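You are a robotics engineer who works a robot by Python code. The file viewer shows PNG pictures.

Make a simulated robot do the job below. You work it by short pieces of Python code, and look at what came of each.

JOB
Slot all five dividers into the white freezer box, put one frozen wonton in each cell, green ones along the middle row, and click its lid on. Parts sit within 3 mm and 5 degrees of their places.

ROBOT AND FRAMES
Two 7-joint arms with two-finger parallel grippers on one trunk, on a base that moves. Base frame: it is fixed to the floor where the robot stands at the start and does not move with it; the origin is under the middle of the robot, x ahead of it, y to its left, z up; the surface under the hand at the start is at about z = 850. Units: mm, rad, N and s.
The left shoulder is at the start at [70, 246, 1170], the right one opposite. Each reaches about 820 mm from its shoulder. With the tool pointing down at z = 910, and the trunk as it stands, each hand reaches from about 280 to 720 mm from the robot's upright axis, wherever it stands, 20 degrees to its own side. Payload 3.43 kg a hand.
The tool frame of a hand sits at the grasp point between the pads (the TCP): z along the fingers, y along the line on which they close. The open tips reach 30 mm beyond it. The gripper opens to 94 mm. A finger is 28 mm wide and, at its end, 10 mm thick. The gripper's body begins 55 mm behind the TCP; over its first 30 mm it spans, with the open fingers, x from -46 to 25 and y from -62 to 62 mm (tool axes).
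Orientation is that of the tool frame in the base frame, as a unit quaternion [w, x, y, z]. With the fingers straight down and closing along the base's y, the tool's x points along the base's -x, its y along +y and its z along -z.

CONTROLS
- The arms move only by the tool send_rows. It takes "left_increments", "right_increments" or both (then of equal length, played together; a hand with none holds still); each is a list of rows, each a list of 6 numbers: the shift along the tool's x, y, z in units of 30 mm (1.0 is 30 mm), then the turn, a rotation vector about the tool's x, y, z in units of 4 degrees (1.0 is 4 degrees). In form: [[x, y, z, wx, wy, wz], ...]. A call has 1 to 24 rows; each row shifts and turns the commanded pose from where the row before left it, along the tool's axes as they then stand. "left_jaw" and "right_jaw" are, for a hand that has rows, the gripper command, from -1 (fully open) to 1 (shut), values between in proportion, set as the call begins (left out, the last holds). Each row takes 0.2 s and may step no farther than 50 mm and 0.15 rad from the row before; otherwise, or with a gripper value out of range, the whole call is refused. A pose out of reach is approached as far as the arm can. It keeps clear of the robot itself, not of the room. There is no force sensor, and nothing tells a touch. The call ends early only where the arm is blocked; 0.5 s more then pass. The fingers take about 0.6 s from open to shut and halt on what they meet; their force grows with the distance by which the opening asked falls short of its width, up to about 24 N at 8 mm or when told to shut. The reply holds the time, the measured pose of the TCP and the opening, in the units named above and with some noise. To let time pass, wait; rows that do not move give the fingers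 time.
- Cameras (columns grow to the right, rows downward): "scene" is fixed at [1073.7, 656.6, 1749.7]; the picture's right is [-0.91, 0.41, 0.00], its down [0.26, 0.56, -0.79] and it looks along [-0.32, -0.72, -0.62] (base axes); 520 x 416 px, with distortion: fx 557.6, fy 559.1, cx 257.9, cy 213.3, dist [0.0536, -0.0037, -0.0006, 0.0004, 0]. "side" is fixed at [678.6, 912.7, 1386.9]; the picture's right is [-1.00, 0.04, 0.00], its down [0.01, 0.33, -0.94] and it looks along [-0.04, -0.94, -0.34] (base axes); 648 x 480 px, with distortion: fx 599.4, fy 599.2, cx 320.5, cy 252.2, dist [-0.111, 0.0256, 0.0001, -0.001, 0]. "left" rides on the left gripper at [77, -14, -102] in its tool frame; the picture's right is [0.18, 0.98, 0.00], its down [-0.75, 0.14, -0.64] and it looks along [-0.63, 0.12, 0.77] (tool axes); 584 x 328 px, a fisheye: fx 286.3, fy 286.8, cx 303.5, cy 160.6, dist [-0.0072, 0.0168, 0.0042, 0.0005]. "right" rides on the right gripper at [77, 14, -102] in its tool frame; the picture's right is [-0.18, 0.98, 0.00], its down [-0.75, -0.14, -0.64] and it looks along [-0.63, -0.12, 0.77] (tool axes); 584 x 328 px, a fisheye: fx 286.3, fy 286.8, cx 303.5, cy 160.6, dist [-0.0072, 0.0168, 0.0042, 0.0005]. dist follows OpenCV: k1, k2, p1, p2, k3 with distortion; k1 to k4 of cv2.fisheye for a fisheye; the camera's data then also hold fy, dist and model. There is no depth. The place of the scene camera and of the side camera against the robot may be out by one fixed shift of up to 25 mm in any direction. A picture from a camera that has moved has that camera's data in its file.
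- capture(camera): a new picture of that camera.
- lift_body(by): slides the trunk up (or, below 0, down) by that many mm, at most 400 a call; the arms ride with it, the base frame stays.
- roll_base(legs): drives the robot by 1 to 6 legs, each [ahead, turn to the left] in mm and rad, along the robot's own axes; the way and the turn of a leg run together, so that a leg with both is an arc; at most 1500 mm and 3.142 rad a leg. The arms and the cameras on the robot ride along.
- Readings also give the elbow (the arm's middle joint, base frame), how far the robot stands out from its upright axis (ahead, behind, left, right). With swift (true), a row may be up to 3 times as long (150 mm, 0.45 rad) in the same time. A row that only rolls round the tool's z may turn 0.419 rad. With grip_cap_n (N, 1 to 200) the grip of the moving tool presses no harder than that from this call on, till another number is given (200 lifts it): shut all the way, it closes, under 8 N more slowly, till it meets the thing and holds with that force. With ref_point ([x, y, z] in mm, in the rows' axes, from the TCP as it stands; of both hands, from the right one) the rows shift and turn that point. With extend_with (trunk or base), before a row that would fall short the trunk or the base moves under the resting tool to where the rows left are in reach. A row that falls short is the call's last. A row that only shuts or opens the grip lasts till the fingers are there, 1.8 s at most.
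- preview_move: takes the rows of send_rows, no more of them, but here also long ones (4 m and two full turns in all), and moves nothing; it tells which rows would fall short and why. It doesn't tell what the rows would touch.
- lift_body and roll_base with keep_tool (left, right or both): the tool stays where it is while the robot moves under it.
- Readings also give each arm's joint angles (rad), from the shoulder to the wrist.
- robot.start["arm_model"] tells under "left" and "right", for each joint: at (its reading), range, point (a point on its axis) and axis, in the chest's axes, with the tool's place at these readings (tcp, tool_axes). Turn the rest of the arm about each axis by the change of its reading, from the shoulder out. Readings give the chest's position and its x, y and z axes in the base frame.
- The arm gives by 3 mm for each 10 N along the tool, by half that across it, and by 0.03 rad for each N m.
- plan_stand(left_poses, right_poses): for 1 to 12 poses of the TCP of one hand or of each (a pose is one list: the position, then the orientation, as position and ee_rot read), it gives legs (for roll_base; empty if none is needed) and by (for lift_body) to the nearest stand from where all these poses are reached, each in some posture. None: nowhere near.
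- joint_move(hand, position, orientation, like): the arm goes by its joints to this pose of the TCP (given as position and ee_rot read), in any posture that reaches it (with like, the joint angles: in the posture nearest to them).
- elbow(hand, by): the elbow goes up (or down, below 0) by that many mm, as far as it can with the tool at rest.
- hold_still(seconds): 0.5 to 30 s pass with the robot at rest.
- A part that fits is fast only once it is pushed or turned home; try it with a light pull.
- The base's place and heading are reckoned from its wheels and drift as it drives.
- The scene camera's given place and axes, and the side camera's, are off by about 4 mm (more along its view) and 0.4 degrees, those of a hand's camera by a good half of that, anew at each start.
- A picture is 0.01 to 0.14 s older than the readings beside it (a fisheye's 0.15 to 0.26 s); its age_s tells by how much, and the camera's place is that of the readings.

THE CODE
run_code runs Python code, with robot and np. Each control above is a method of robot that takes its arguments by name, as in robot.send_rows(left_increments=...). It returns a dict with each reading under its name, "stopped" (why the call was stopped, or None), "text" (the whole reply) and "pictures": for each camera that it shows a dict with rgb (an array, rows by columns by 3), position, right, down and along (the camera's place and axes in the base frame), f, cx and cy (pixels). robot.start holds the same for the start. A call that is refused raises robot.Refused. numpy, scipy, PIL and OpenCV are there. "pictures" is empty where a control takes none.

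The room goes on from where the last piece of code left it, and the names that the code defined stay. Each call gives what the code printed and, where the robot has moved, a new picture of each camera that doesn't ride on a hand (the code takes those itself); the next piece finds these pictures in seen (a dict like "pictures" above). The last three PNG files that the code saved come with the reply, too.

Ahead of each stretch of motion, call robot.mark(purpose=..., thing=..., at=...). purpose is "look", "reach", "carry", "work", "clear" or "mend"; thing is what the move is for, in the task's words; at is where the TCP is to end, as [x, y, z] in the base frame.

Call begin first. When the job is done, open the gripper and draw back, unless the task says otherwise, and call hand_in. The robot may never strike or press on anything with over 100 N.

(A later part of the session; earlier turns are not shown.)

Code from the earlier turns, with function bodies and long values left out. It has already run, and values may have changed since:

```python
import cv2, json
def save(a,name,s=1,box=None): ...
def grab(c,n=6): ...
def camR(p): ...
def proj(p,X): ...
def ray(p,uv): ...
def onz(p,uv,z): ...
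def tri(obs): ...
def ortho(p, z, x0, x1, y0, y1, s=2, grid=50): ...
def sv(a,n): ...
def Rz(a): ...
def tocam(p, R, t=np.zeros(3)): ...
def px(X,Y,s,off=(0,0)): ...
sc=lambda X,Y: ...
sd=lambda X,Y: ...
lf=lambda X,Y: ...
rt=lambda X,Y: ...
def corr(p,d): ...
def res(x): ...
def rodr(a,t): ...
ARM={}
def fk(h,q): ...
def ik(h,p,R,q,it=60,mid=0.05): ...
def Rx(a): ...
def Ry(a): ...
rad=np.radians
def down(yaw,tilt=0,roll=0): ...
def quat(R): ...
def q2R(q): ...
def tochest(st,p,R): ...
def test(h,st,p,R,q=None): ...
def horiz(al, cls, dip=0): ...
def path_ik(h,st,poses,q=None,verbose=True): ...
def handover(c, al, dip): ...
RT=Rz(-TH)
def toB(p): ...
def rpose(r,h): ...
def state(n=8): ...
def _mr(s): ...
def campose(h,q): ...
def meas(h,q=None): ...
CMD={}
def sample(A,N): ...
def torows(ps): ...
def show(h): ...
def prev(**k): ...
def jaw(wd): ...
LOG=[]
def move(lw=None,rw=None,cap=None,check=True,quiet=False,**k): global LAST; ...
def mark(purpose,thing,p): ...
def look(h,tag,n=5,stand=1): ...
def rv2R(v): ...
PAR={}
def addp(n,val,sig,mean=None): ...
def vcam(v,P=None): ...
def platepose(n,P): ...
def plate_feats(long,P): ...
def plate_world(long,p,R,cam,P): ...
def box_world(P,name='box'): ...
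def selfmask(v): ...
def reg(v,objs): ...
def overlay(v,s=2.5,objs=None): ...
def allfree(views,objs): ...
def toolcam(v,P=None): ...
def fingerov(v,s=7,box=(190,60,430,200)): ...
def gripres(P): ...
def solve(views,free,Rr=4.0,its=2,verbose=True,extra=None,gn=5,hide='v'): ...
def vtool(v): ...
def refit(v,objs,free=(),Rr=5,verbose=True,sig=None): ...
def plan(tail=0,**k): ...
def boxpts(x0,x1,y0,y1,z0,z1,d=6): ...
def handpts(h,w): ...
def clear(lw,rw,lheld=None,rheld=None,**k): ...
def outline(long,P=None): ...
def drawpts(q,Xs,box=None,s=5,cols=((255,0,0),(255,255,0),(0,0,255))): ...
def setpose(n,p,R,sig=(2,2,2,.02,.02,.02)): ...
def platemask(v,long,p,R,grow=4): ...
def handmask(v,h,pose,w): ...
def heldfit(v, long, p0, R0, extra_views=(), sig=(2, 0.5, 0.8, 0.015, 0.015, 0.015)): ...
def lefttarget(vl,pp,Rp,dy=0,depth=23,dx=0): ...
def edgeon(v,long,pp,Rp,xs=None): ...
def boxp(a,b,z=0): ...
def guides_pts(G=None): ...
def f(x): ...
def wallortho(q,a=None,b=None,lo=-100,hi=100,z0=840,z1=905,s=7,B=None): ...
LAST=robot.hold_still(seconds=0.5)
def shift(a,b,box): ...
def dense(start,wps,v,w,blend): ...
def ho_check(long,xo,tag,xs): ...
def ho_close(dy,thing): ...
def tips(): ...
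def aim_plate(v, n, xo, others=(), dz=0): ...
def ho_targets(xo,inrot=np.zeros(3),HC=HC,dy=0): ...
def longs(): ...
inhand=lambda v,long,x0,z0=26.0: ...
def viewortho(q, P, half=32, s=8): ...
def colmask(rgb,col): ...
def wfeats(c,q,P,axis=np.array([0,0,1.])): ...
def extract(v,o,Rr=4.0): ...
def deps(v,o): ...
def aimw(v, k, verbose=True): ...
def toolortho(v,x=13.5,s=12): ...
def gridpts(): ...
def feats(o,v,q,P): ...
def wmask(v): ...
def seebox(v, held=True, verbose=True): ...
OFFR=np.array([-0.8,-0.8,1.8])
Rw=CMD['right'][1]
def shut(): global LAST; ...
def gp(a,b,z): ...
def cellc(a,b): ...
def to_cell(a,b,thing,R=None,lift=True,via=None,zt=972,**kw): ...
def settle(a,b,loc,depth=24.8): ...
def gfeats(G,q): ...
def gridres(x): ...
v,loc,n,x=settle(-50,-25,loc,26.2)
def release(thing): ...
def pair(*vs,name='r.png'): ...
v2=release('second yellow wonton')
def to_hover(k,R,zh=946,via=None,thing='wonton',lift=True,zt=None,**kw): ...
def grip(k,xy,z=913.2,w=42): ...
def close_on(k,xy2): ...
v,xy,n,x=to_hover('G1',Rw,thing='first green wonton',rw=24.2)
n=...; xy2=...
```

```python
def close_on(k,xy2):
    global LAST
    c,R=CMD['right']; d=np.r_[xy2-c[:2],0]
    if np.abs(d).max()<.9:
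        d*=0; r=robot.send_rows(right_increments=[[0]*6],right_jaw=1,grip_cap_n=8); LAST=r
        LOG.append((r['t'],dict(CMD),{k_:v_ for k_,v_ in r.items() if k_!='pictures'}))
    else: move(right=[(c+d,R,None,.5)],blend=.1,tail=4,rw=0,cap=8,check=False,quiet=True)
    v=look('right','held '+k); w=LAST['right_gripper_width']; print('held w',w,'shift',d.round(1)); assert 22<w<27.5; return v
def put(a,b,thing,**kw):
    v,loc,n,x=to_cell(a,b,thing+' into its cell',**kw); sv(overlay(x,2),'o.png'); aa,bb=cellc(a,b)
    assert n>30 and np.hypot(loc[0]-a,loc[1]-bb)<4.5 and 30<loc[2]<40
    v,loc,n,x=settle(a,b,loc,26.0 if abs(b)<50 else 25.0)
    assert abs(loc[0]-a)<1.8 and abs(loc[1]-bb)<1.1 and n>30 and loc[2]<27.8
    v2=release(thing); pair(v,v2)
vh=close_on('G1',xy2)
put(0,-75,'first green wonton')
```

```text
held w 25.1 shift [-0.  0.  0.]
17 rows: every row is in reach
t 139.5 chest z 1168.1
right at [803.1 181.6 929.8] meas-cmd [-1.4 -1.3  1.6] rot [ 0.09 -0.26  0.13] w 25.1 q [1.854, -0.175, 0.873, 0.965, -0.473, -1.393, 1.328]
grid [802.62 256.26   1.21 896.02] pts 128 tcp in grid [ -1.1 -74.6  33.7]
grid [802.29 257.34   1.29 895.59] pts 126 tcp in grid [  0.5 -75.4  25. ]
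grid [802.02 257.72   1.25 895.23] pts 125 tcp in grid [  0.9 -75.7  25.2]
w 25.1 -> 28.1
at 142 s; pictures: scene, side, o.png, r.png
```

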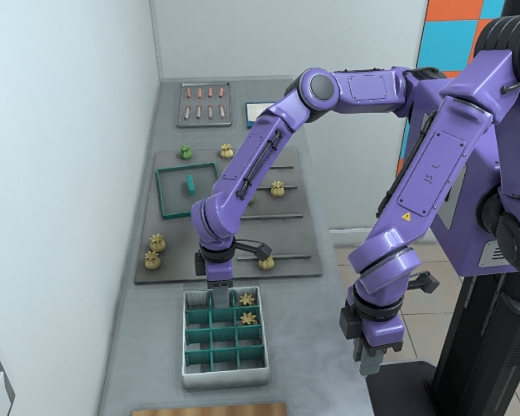

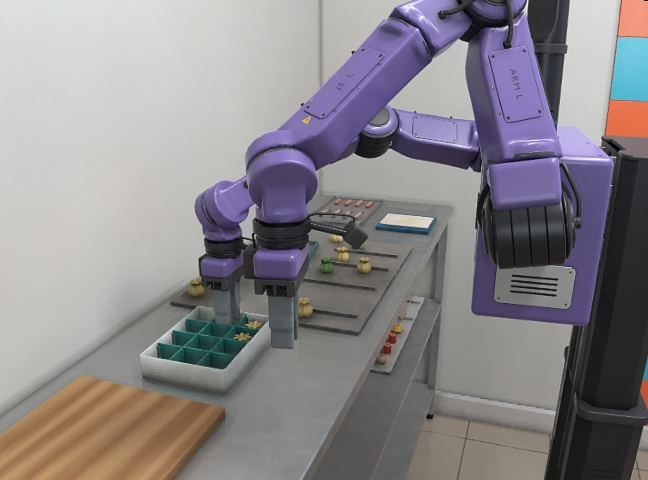

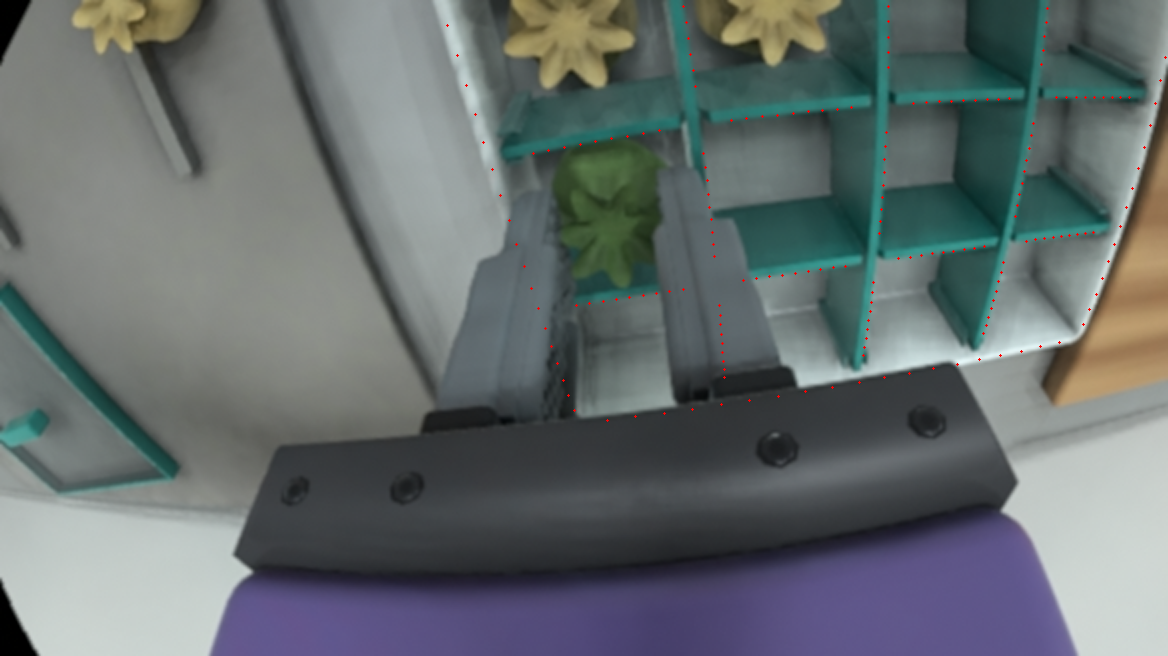

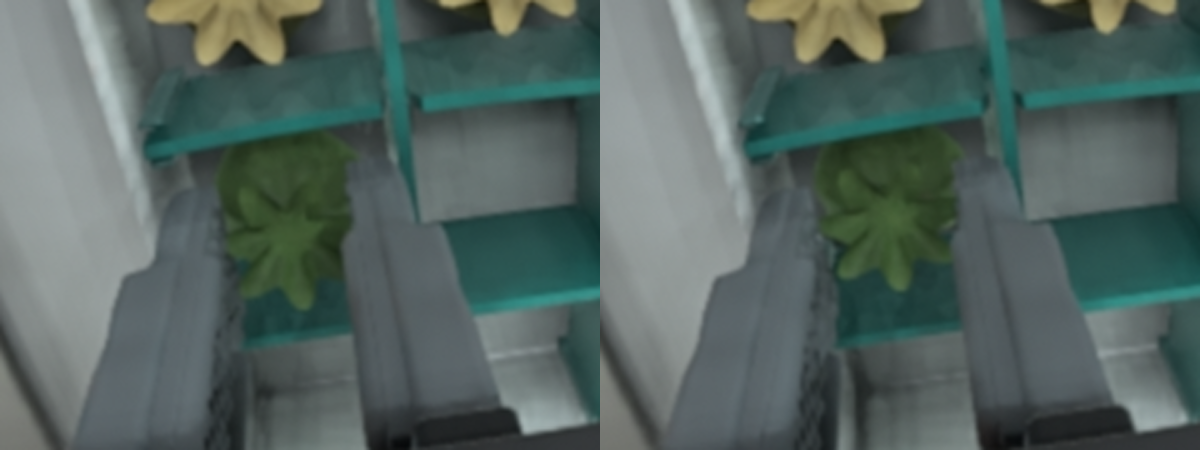

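```python
def take(k,thing,R=None,**kw):
    v,xy,n,x=to_hover(k,Rw if R is None else R,thing=thing,rw=24.4,**kw); sv(overlay(x,2),'o.png')
    assert n>=10 and np.linalg.norm(xy-CMD['right'][0][:2])<6
    v0,xy2,n,x0=grip(k,xy); sv(overlay(x0,2),'o2.png')
    assert n>=10 and np.linalg.norm(xy2-CMD['right'][0][:2])<3.5
    vh=close_on(k,xy2); pair(v0,vh)
take('Y6','third yellow wonton')
```

```text
17 rows: every row is in reach
t 145.3 chest z 1168.5
right at [ 646.7 -220.5  946.3] meas-cmd [-1.7 -0.1  0.3] rot [ 0.15 -0.22  0.26] w 24.2 q [2.859, 1.148, 0.049, 2.25, -1.025, -1.323, 1.121]
Y6 seen [ 647.3 -220.9  860.1] moved [-0.2  0.3] pts 20 rel [  0.6  -0.4 -86.2]
Y6 seen [ 647.5 -220.7  860.1] moved [-0.   0.5] pts 19 rel [ -0.5   0.7 -54.2]
held w 25.3 shift [-0.  0.  0.]
at 148 s; pictures: scene, side, o.png, o2.png, r.png
```

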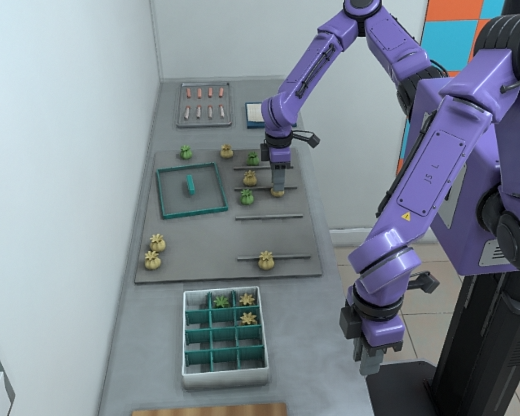

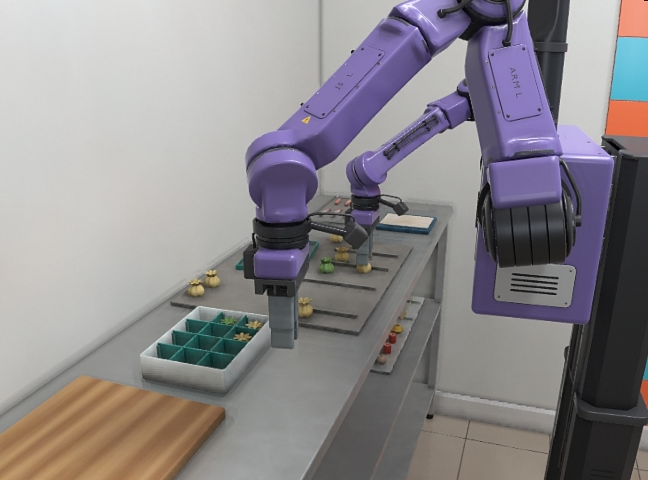

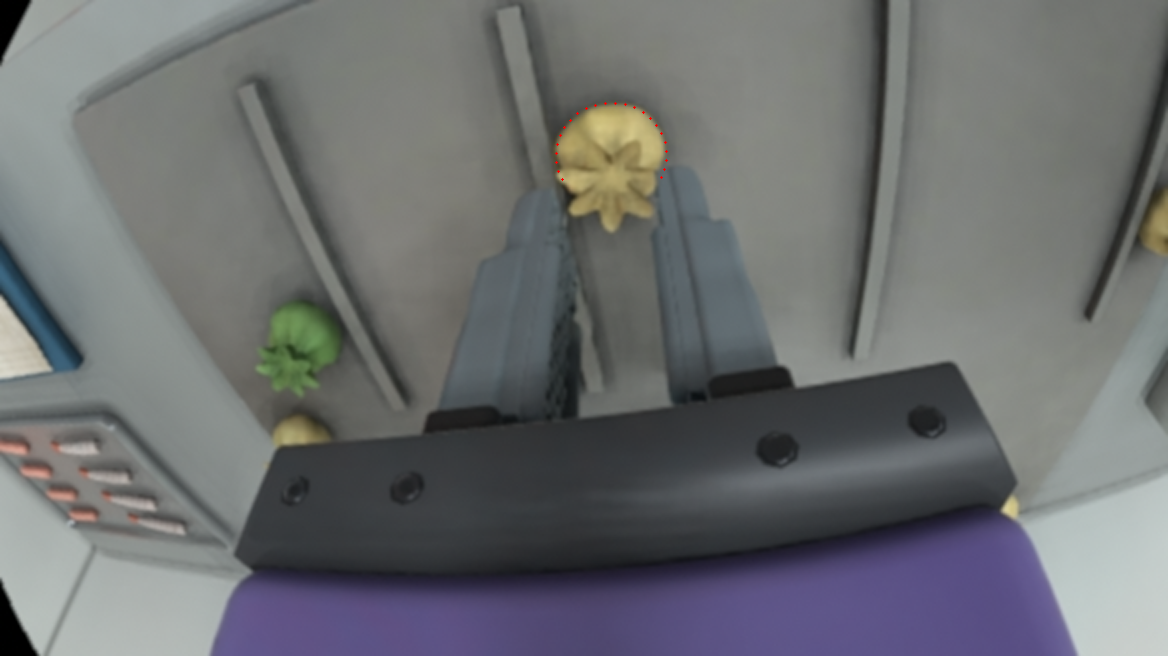

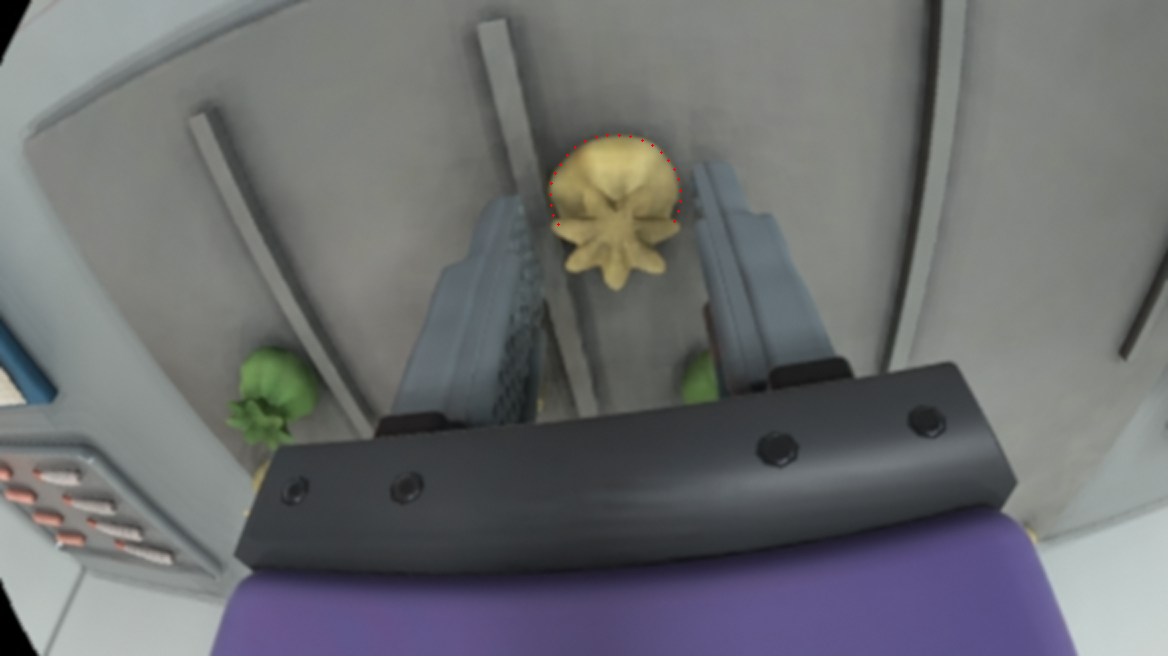

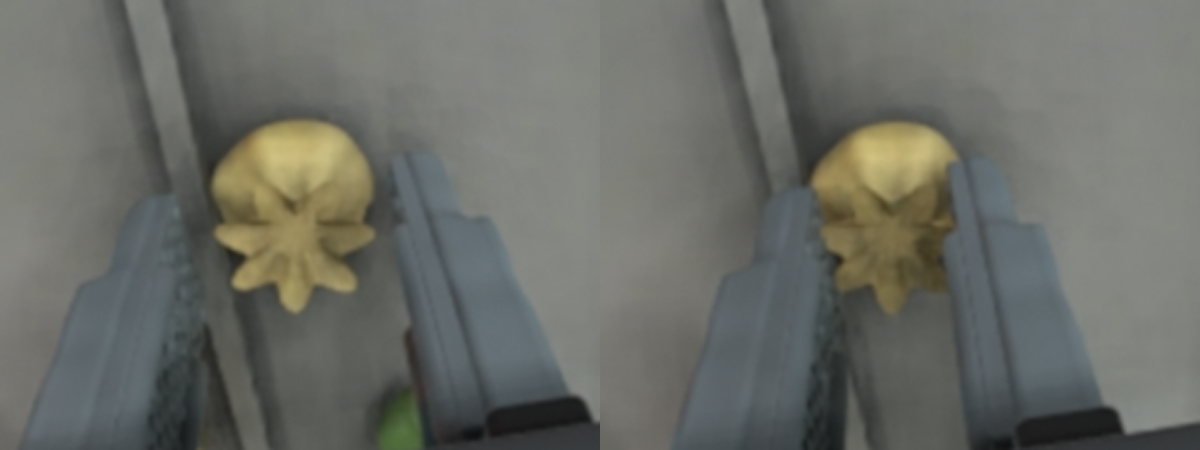

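```python
print(LAST['text']); print(ARM['right']['lim'])
xyh=LAST['robot x, y, heading']; ax=(RT@np.r_[xyh[:2],0])[:2]; hd=np.degrees(xyh[2])+20; print(ax,hd)
ch=(RT@np.array(LAST['chest position']))
for turn in (24,28,32):
    st=(ax[0],ax[1],rad(0)+hd+turn,1170)
    print('turn',turn)
    poses=[('c-50,25',gp(-50,25,920),down(1.2))]
    for k,(a,b) in [('G2',(0,-25)),('Y7',(-50,75)),('G3',(0,25)),('Y8',(50,25)),('G4',(0,75)),('Y1',(50,75)),('Y2',(50,-25)),('Y3',(50,-75))]:
        poses+=[(k,np.r_[PAR['W'+k][:2],915],down(1.2)),('c%d,%d'%(a,b),gp(a,b,970),down(1.2))]
    poses+=[('lid',np.array([885,-250,900.]),down(-82)),('lid2',np.array([885,-250,900.]),down(8))]
    o=path_ik('right',st,poses,q=np.array(LAST['right_joint angles']),verbose=False)
    print(' '.join('%s:%.1f/%.2f'%(p[0],e,m) for p,(e,m) in zip(poses,o)))
```

```text
t: 148.3
left_position: [700.8, 224.5, 1050.2]
left_ee_rot: [0.0, 0.088, 0.996, 0.001]
left_gripper_width: 15.9
left_joint angles: [2.958, -0.298, -0.436, 2.306, 0.73, -0.99, -0.346]
left_elbow: [450.5, 125.2, 1443.4]
right_position: [531.8, -429.2, 914.0]
right_ee_rot: [0.002, 0.163, 0.987, 0.001]
right_gripper_width: 25.3
right_joint angles: [2.707, 1.159, 0.096, 2.225, -1.134, -1.241, 1.124]
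right_elbow: [257.6, -533.0, 1265.1]
right joints allow a turn about the tool's z of: [3.84, -4.189]
trunk travel left (down, up): [-750.0, 90.0]
robot x, y, heading: [261.0, 2.8, -0.287]
stands out: [441.0, 272.0, 399.0, 590.0]
chest position: [260.5, -0.1, 1170.9]
chest axes: [[0.9587, -0.2843, 0.0], [0.2843, 0.9587, 0.0], [0.0, -0.0001, 1.0]]
[[-1.15  2.97]
 [-0.4   2.57]
 [-2.57  2.57]
 [ 0.03  2.51]
 [-2.86  2.86]
 [-2.86  2.86]
 [-3.    3.  ]]
[244.3  91.9] 3.556111279745373
turn 24
c-50,25:0.0/0.33 G2:0.0/0.10 c0,-25:0.0/0.22 Y7:0.0/0.18 c-50,75:0.0/0.21 G3:0.0/0.08 c0,25:0.0/0.27 Y8:0.0/0.19 c50,25:0.0/0.28 G4:0.0/0.32 c0,75:0.0/0.26 Y1:0.0/0.26 c50,75:0.0/0.29 Y2:0.0/0.40 c50,-25:0.0/0.56 Y3:0.0/0.63 c50,-75:0.0/0.67 lid:0.0/0.40 lid2:0.0/0.32
turn 28
c-50,25:0.0/0.33 G2:0.0/0.10 c0,-25:0.0/0.22 Y7:0.0/0.18 c-50,75:0.0/0.17 G3:0.0/0.08 c0,25:0.0/0.23 Y8:0.0/0.20 c50,25:0.0/0.30 G4:0.0/0.31 c0,75:0.0/0.28 Y1:0.0/0.20 c50,75:0.0/0.31 Y2:0.0/0.42 c50,-25:0.0/0.53 Y3:0.0/0.60 c50,-75:0.0/0.63 lid:0.0/0.39 lid2:0.0/0.33
turn 32
c-50,25:0.0/0.33 G2:0.0/0.09 c0,-25:0.0/0.21 Y7:0.0/0.19 c-50,75:0.0/0.13 G3:0.0/0.08 c0,25:0.0/0.19 Y8:0.0/0.20 c50,25:0.0/0.30 G4:0.0/0.31 c0,75:0.0/0.29 Y1:0.0/0.14 c50,75:0.0/0.25 Y2:0.0/0.42 c50,-25:0.0/0.51 Y3:0.0/0.57 c50,-75:0.0/0.56 lid:0.0/0.38 lid2:0.0/0.33
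at 148 s; pictures: none, as the robot has not moved
```

```python
TURN=28.; A0=np.r_[ax,0]
def about(p,R,deg,t=np.zeros(3)): M=Rz(rad(deg)); return M@(p-A0)+A0+t, M@R
c,R=CMD['right']; tgt=gp(-50,25,975)-OFFR
pre=about(tgt,Rw,-TURN); print(pre[0])
mark('carry','third yellow wonton into its cell',gp(-50,25,920))
move(right=[(c+[0,0,15],R,18),(np.r_[c[:2],965],R,32),pre],blend=1.5)
L0=LAST; m0={h:meas(h) for h in CMD}; C0_=dict(CMD)
r=robot.roll_base(legs=[[0,rad(TURN)]]); LAST=r; print(r['text'])
```

```text
[782.27  21.64 973.2 ]
11 rows: every row is in reach
t 151.1 chest z 1170.5
right at [781.4  22.3 974.6] meas-cmd [-0.9  0.6  1.4] rot [-0.21 -0.18 -0.12] w 25.3 q [2.218, 0.237, 0.681, 1.573, -0.487, -1.189, 1.669]
t: 153.7
left_position: [546.8, 403.1, 1049.2]
left_ee_rot: [-0.002, -0.15, 0.989, -0.001]
left_gripper_width: 15.9
left_joint angles: [2.962, -0.297, -0.438, 2.304, 0.728, -0.998, -0.342]
left_elbow: [371.8, 198.4, 1442.4]
right_position: [802.2, 1.0, 973.7]
right_ee_rot: [0.003, 0.171, 0.985, -0.002]
right_gripper_width: 25.3
right_joint angles: [2.211, 0.251, 0.696, 1.574, -0.504, -1.201, 1.682]
right_elbow: [621.8, -235.4, 1321.6]
trunk travel left (down, up): [-750.0, 90.0]
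robot x, y, heading: [262.3, -1.3, 0.186]
stands out: [589.0, 272.0, 400.0, 374.0]
chest position: [261.2, -0.1, 1169.8]
chest axes: [[0.9823, 0.1873, -0.0002], [-0.1873, 0.9823, 0.0], [0.0002, 0.0, 1.0]]
at 154 s; pictures: scene, side
```

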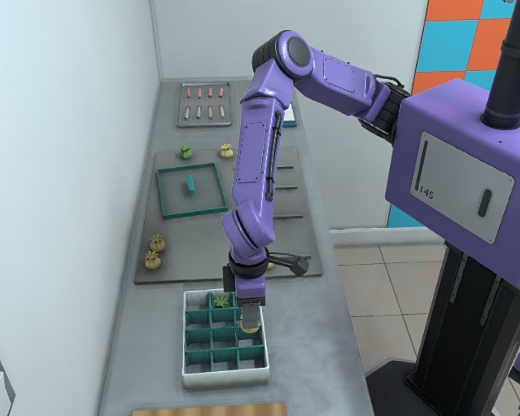

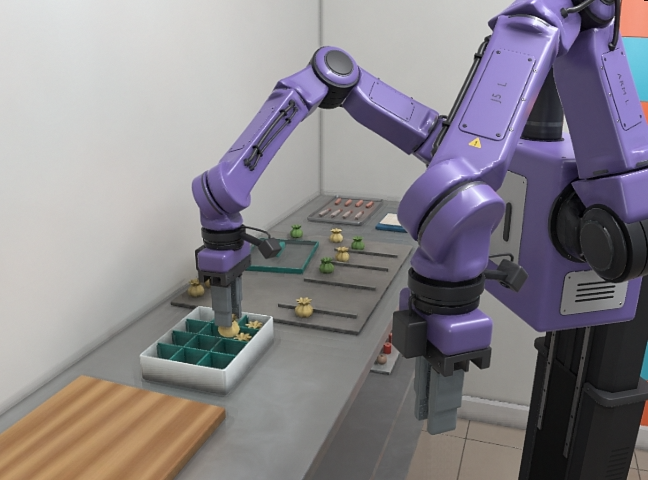

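```python
ca=lambda r:np.degrees(np.arctan2(r['chest axes'][0][1],r['chest axes'][0][0]))
dth=ca(LAST)-np.mean([ca(l[2]) for l in LOG[-4:]]); 
A0=RT@np.mean([l[2]['chest position'] for l in LOG[-6:]],0); A0[2]=0; A1=RT@np.array(LAST['chest position']); A1[2]=0
print(dth,A0,A1)
for h in CMD: CMD[h]=about(C0_[h][0],C0_[h][1],dth,A1-A0); show(h)
Gold=np.array([802.2,257.5,1.27,895.1]); PAR['Grid']=Gold.copy()
v=look('right','after turn'); reg(v,['Grid']); x=dict(v); x['mask']=wmask(v)
sv(overlay(x,2),'o.png')
```

```text
27.31109312630148 [244.98  89.06   0.  ] [245.48  89.24   0.  ]
left at [ 376.1  564.9 1049.8] meas-cmd [-1.5  1.3 -0.2] rot [-0.16  0.14 -0.07] w 15.9 q [2.962, -0.297, -0.438, 2.304, 0.728, -0.998, -0.342]
right at [753.5 275.5 974.3] meas-cmd [-0.3 -0.4  1.1] rot [-0.13 -0.36 -0.11] w 25.3 q [2.211, 0.251, 0.696, 1.574, -0.504, -1.201, 1.682]
at 154 s; pictures: o.png
```

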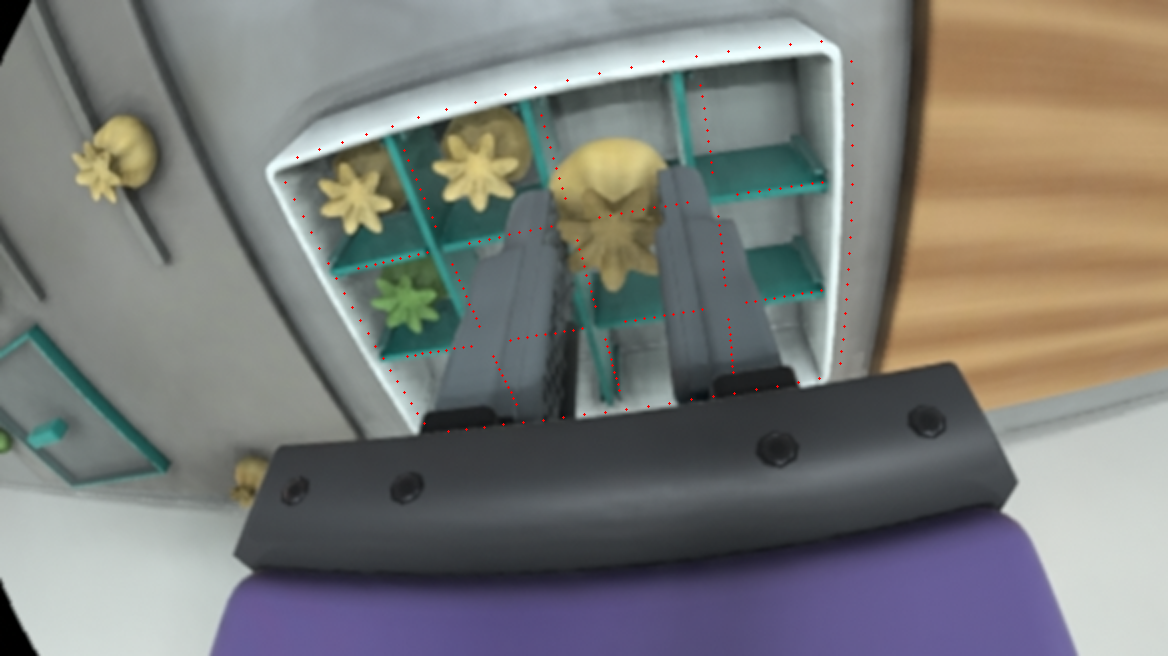

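```python
A0=A1.copy()
g0,_=about(np.r_[Gold[:2],0],np.eye(3),-0.65); PAR['Grid']=np.r_[g0[:2],Gold[2]-.65,895.1]
for i in range(2): G,loc,n,x=seebox(v)
gridres(x); sv(overlay(x,2),'o.png')
print('Y1 check'); WOLD={k:PAR['W'+k].copy() for k in ['Y1','Y2','Y3','G2','Y7','G3','Y8','G4']}
# the odometry error as a turn about the robot's axis plus a shift
d=G[:2]-Gold[:2]; rr=Gold[:2]-A0[:2]; ang=np.degrees(np.cross(rr,d)/(rr@rr)); print('turn from position',ang,'from yaw',G[2]-Gold[2],'radial',d@rr/np.linalg.norm(rr))
t_=np.r_[G[:2],0]-about(np.r_[Gold[:2],0],np.eye(3),ang)[0]
for k in WOLD: PAR['W'+k]=about(WOLD[k],np.eye(3),ang,t_)[0]
aimw(v,'Y1'); print({k:PAR['W'+k].round(1).tolist() for k in WOLD})
ODO=(ang,t_.copy(),A0.copy())
```

```text
grid [803.93 251.38   0.67 896.07] pts 100 tcp in grid [-50.1  24.7  78.2]
grid [803.93 251.38   0.66 896.07] pts 100 tcp in grid [-50.1  24.7  78.2]
long 20 med -0.10 mad 0.10; short 29 med -0.30 mad 0.40; rim 50 med -0.10 mad 0.20; 
Y1 check
turn from position -0.6262170961494133 from yaw -0.6054561886718375 radial -0.11738296240943273
Y1 seen [701.3  49.2 860.1] moved [0.8 1.8] pts 24 rel [ -52.2 -226.3 -114.2]
{'Y1': [700.6, 47.4, 860.1], 'Y2': [957.7, 24.1, 860.1], 'Y3': [949.2, -33.8, 860.1], 'G2': [729.0, -195.8, 860.1], 'Y7': [714.4, -280.9, 860.1], 'G3': [699.7, -377.9, 860.1], 'Y8': [772.9, -425.9, 860.1], 'G4': [890.7, -430.4, 860.1]}
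at 154 s; pictures: o.png
```

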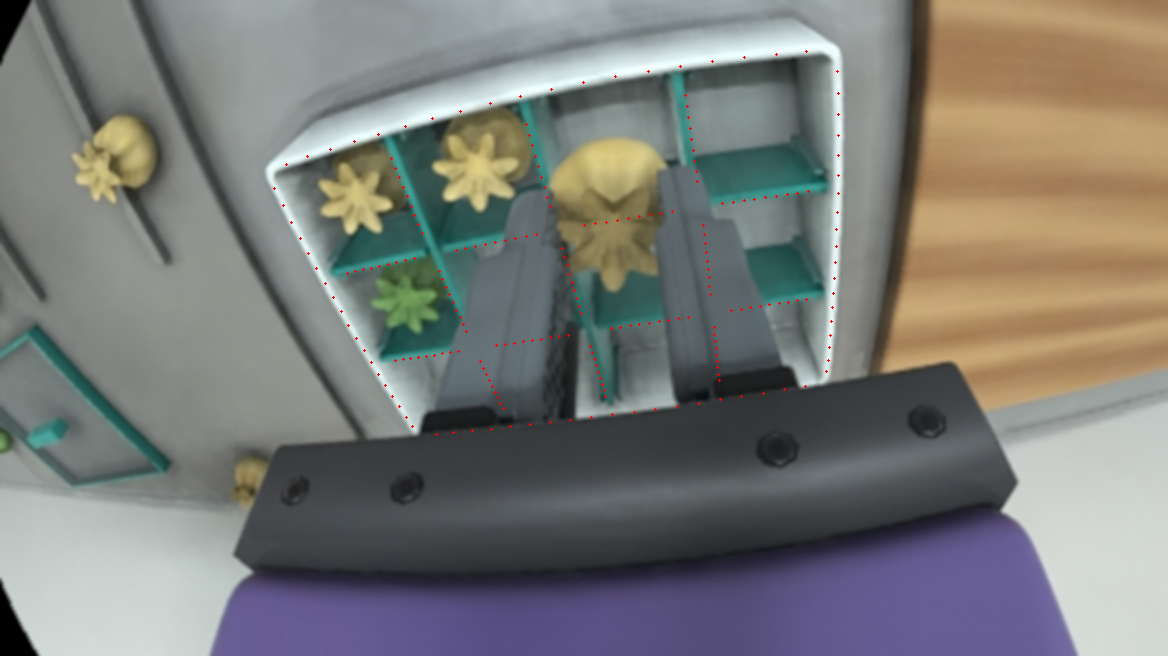

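```python
Rw=down(0.66); OFFR=np.array([-0.5,-0.6,1.6])
def to_cell(a,b,thing,R=None,lift=True,via=None,zt=972,**kw):
    c,R0=CMD['right']; R=Rw if R is None else R; aa,bb=cellc(a,b); p=gp(a,bb,930)-OFFR
    mark('carry',thing,gp(a,bb,920))
    wps=[(c+[0,0,15],R0,18),(np.r_[c[:2],zt],R0,32)]+(via or [])+[(np.r_[p[:2],zt],R)] if lift else []
    wps+=[(np.r_[p[:2],950],R,16),(p,R,13)]
    move(right=wps,tail=3,blend=1.5,**kw)
    v=look('right','cell %d %d'%(a,b)); G,loc,n,x=seebox(v)
    return v,loc,n,x
put(-50,25,'third yellow wonton',lift=False)
```

```text
8 rows: every row is in reach
t 155.4 chest z 1169.8
right at [754.1 276.4 929.2] meas-cmd [-0.1 -0.   0.8] rot [-0.16 -0.24  0.11] w 25.3 q [2.129, 0.215, 0.658, 1.552, -0.564, -1.1, 1.651]
grid [803.17 251.84   0.68 896.08] pts 66 tcp in grid [-48.8  25.1  33.1]
grid [803.92 251.3    0.67 896.22] pts 63 tcp in grid [-50.   24.6  26.8]
grid [803.97 251.39   0.71 896.37] pts 62 tcp in grid [-50.1  24.6  26.8]
w 25.3 -> 27.4
at 158 s; pictures: scene, side, o.png, r.png
```

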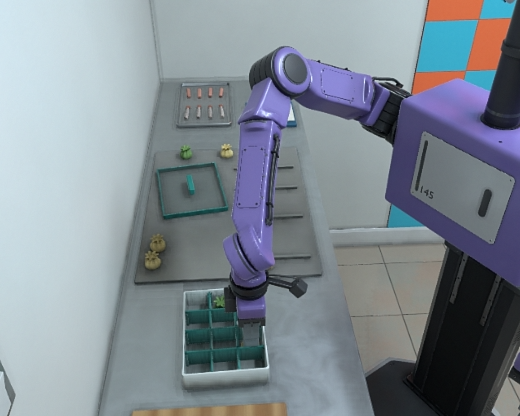

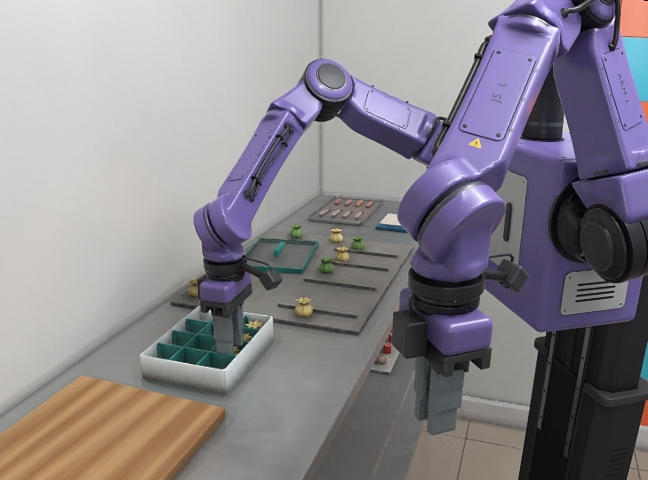

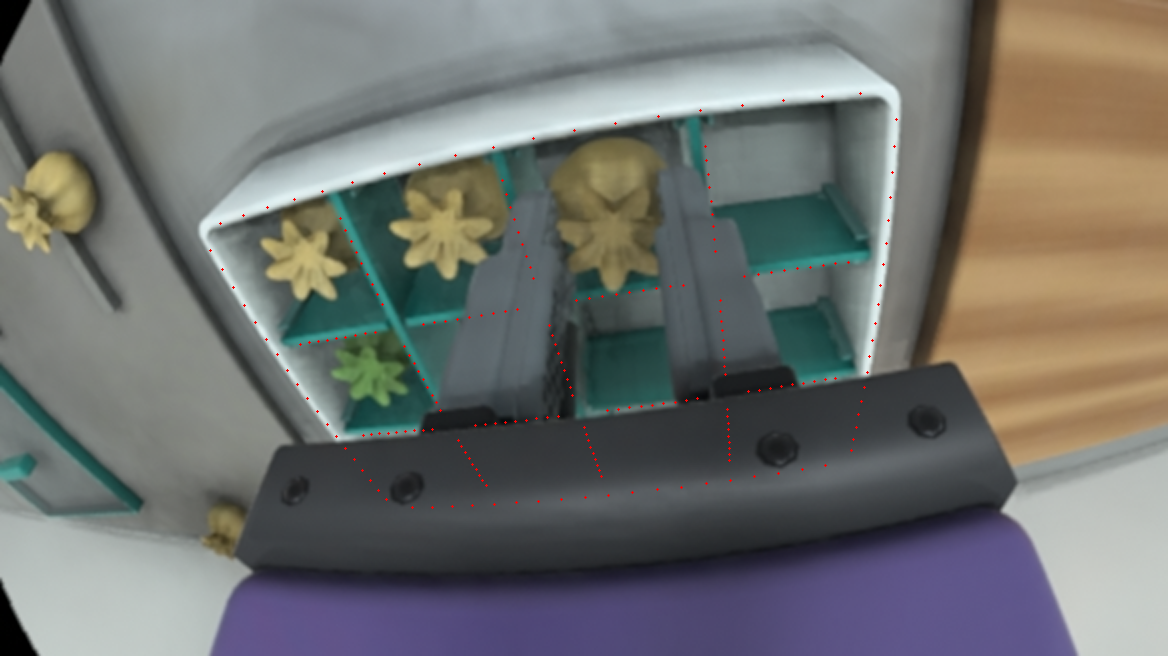

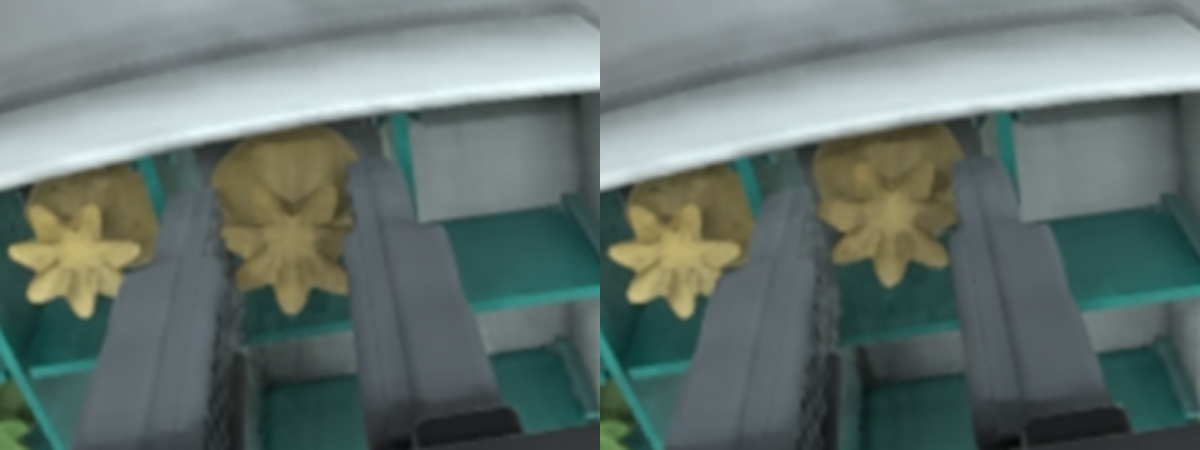

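```python
take('Y1','fourth yellow wonton')
put(-50,75,'fourth yellow wonton')
```

```text
12 rows: every row is in reach
t 160.1 chest z 1169.9
right at [699.7  47.9 947.6] meas-cmd [-1.3 -0.1  1.6] rot [-0.13 -0.28  0.07] w 24.5 q [2.738, 0.764, 0.159, 2.34, -0.932, -0.981, 1.646]
Y1 seen [700.5  47.  860.1] moved [-0.1 -0.4] pts 20 rel [  0.8  -0.9 -87.5]
Y1 seen [700.7  47.6 860.1] moved [0.1 0.2] pts 20 rel [ -0.7   1.4 -55.2]
held w 25.3 shift [-0.7  1.4  0. ]
17 rows: every row is in reach
t 166.4 chest z 1171.1
right at [754.4 327.1 928.7] meas-cmd [0.9 0.1 0.3] rot [-0.13 -0.23  0.09] w 25.1 q [2.046, 0.082, 0.695, 1.344, -0.475, -1.175, 1.646]
grid [804.24 252.28   0.71 895.07] pts 79 tcp in grid [-48.9  75.4  33.6]
grid [803.96 250.53   0.69 895.98] pts 77 tcp in grid [-51.   76.2  24.8]
grid [803.9  250.56   0.68 896.08] pts 75 tcp in grid [-50.9  75.8  24.9]
w 25.1 -> 28.2
at 169 s; pictures: scene, side, o2.png, o.png, r.png
```

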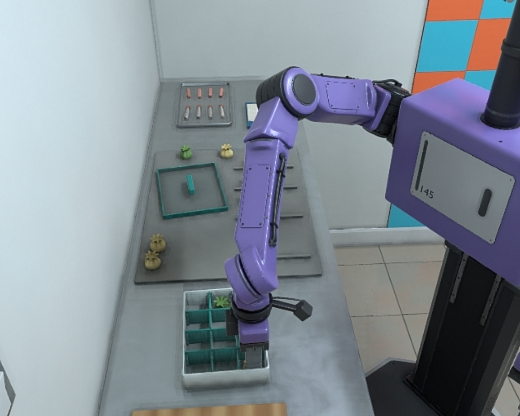

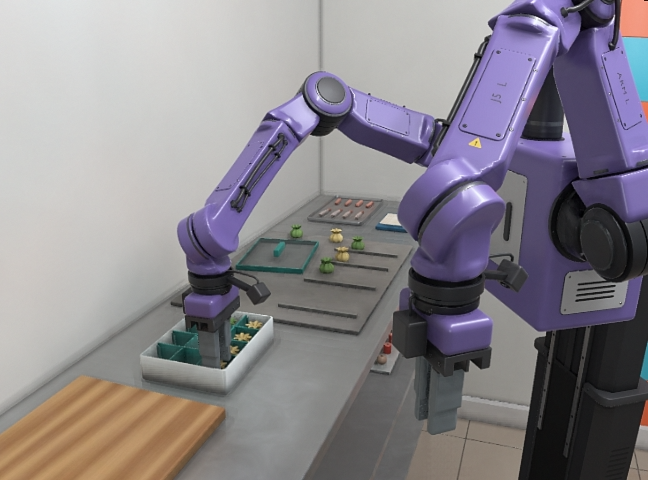

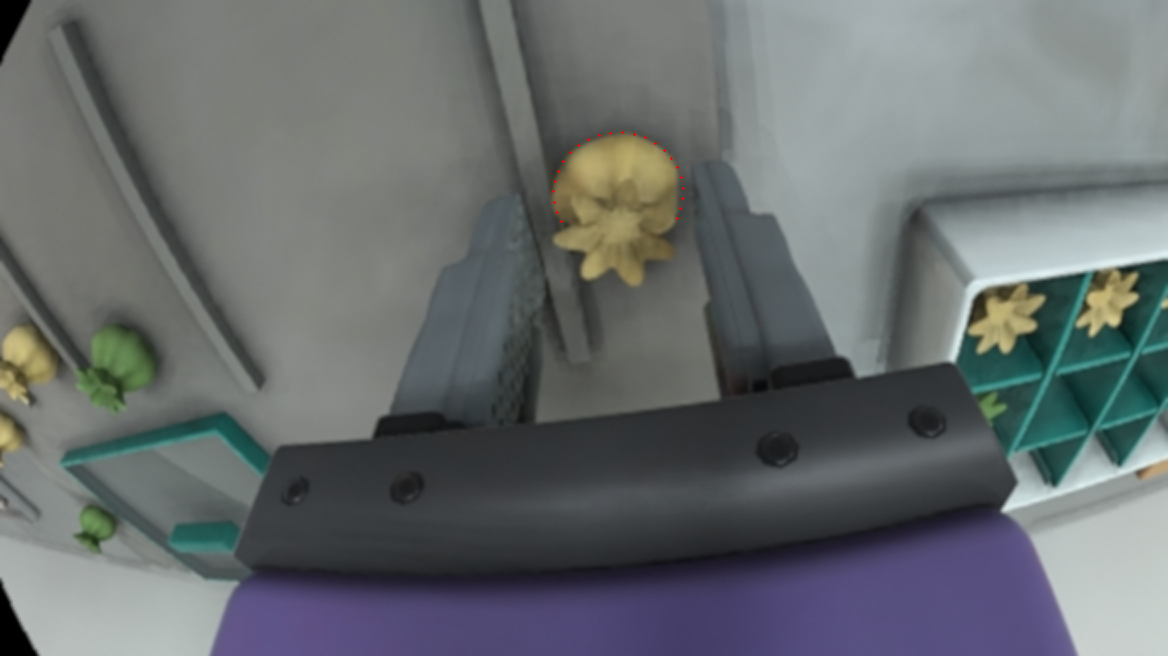

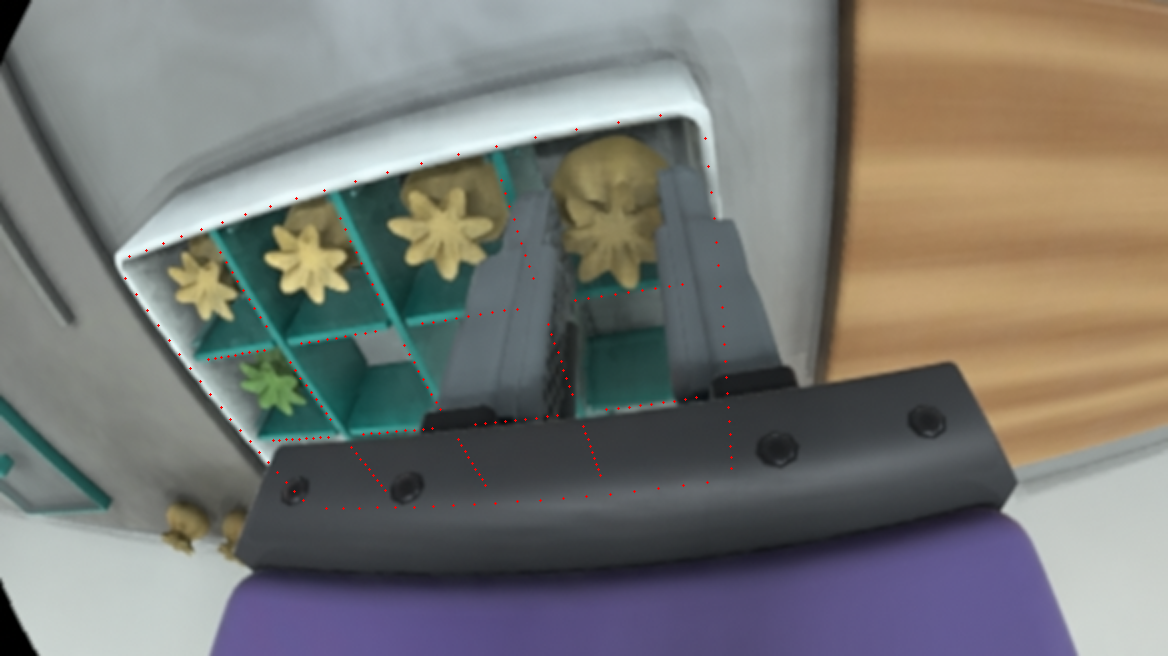

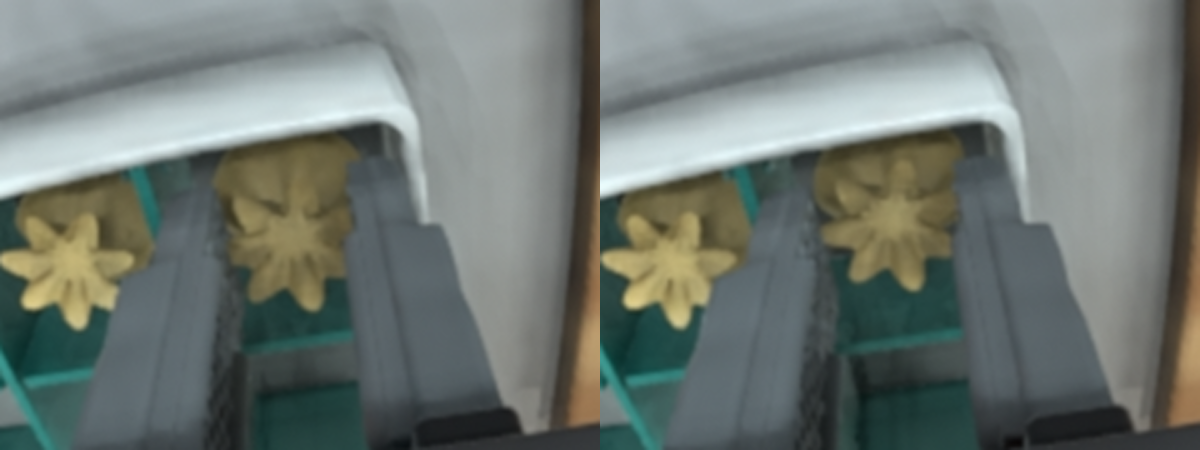

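```python
take('G2','second green wonton')
put(0,-25,'second green wonton')
```

```text
19 rows: every row is in reach
t 172.6 chest z 1170.8
right at [ 727.7 -195.9  948.2] meas-cmd [-1.8 -0.7  2.2] rot [-0.12 -0.25  0.13] w 24.8 q [2.962, 0.375, -0.848, 2.281, -0.098, -0.539, -0.031]
G2 seen [ 729.6 -194.8  860.1] moved [0.6 1.1] pts 20 rel [  2.    1.2 -88. ]
G2 seen [ 728.6 -195.   860.1] moved [-0.4  0.8] pts 23 rel [ -0.9  -0.5 -53.8]
held w 25.6 shift [-0. -0.  0.]
20 rows: every row is in reach
t 179.7 chest z 1170.3
right at [804.4 225.8 930.1] meas-cmd [-0.3 -0.3  1.7] rot [-0.1  -0.18  0.09] w 25.1 q [2.321, -0.22, 0.016, 1.548, 0.429, -0.894, 0.792]
grid [803.5  251.73   0.76 896.08] pts 112 tcp in grid [  0.6 -25.9  34.1]
grid [803.65 250.95   0.73 895.57] pts 113 tcp in grid [ -0.3 -24.5  25.9]
grid [803.67 250.72   0.74 895.76] pts 108 tcp in grid [ -0.3 -24.5  25.7]
w 25.1 -> 27.1
at 182 s; pictures: scene, side, o2.png, o.png, r.png
```

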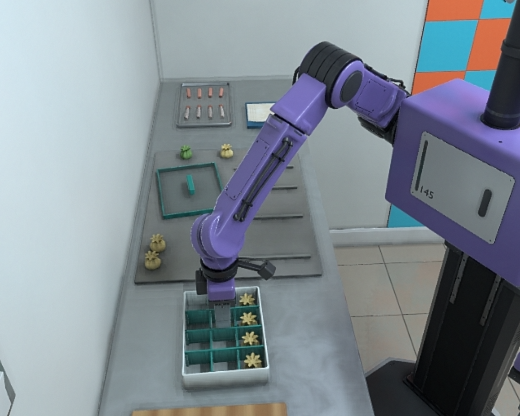

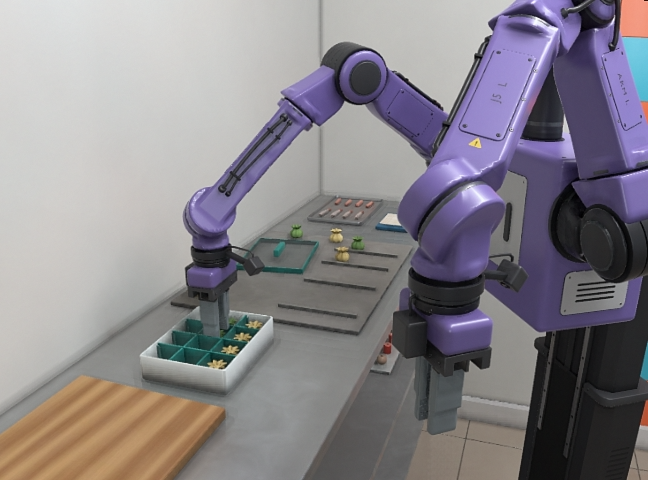

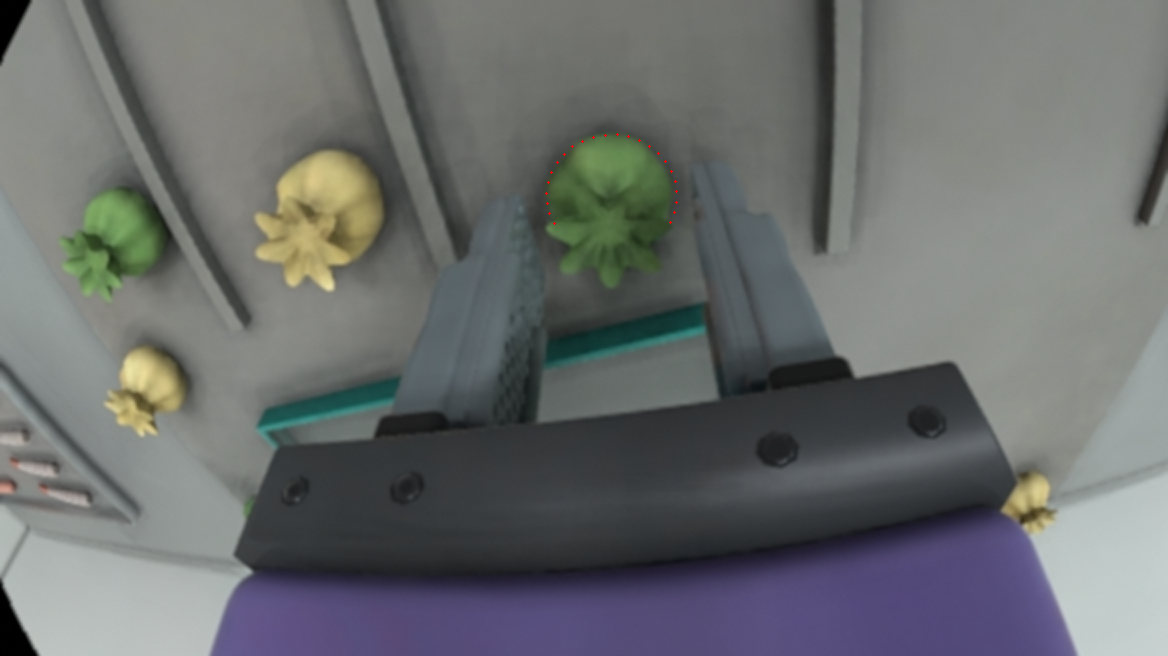

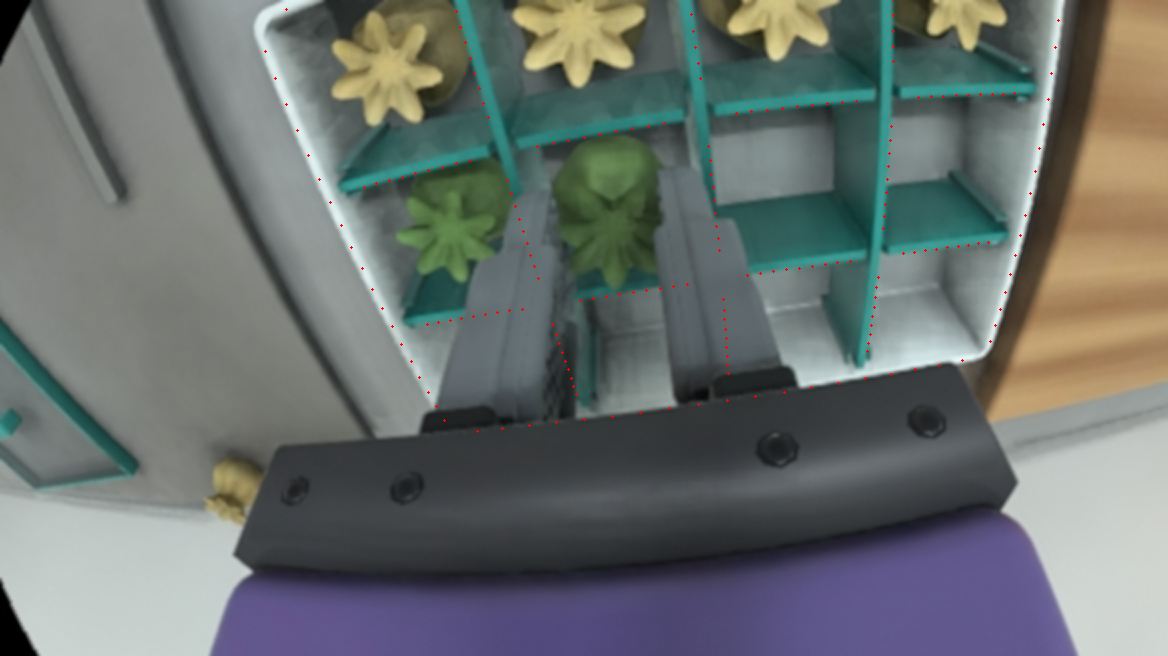

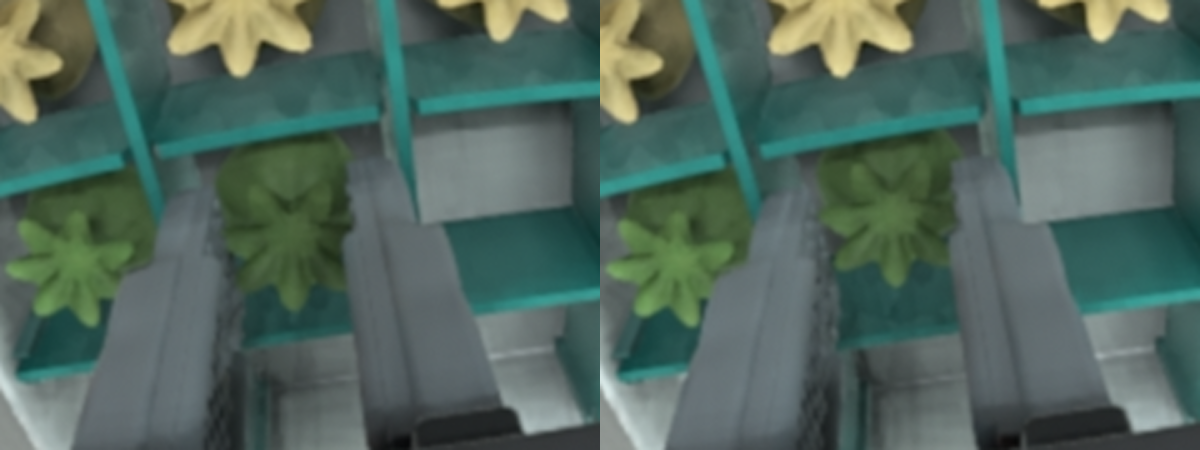

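```python
take('G3','third green wonton',via=[(np.array([795,-60,950.]),Rw),(np.array([765,-240,950.]),Rw)])
print(LAST['right_joint angles'],LAST['right_elbow'])
```

```text
21 rows: every row is in reach
t 186.1 chest z 1170.3
right at [ 698.7 -377.5  947.3] meas-cmd [-1.4 -0.2  1.3] rot [-0.09 -0.15  0.1 ] w 24.3 q [2.763, 0.504, -1.321, 1.97, 0.623, -0.742, -0.983]
G3 seen [ 700.5 -376.7  860.1] moved [0.9 1.2] pts 20 rel [  1.8   0.8 -87.2]
G3 seen [ 700.8 -377.   860.1] moved [1.2 0.9] pts 22 rel [ -1.1   0.6 -54.5]
held w 24.6 shift [-1.1  0.6  0. ]
[2.691, 0.578, -1.276, 1.955, 0.696, -0.674, -1.068] [513.7, -387.0, 1368.7]
at 189 s; pictures: scene, side, o.png, o2.png, r.png
```

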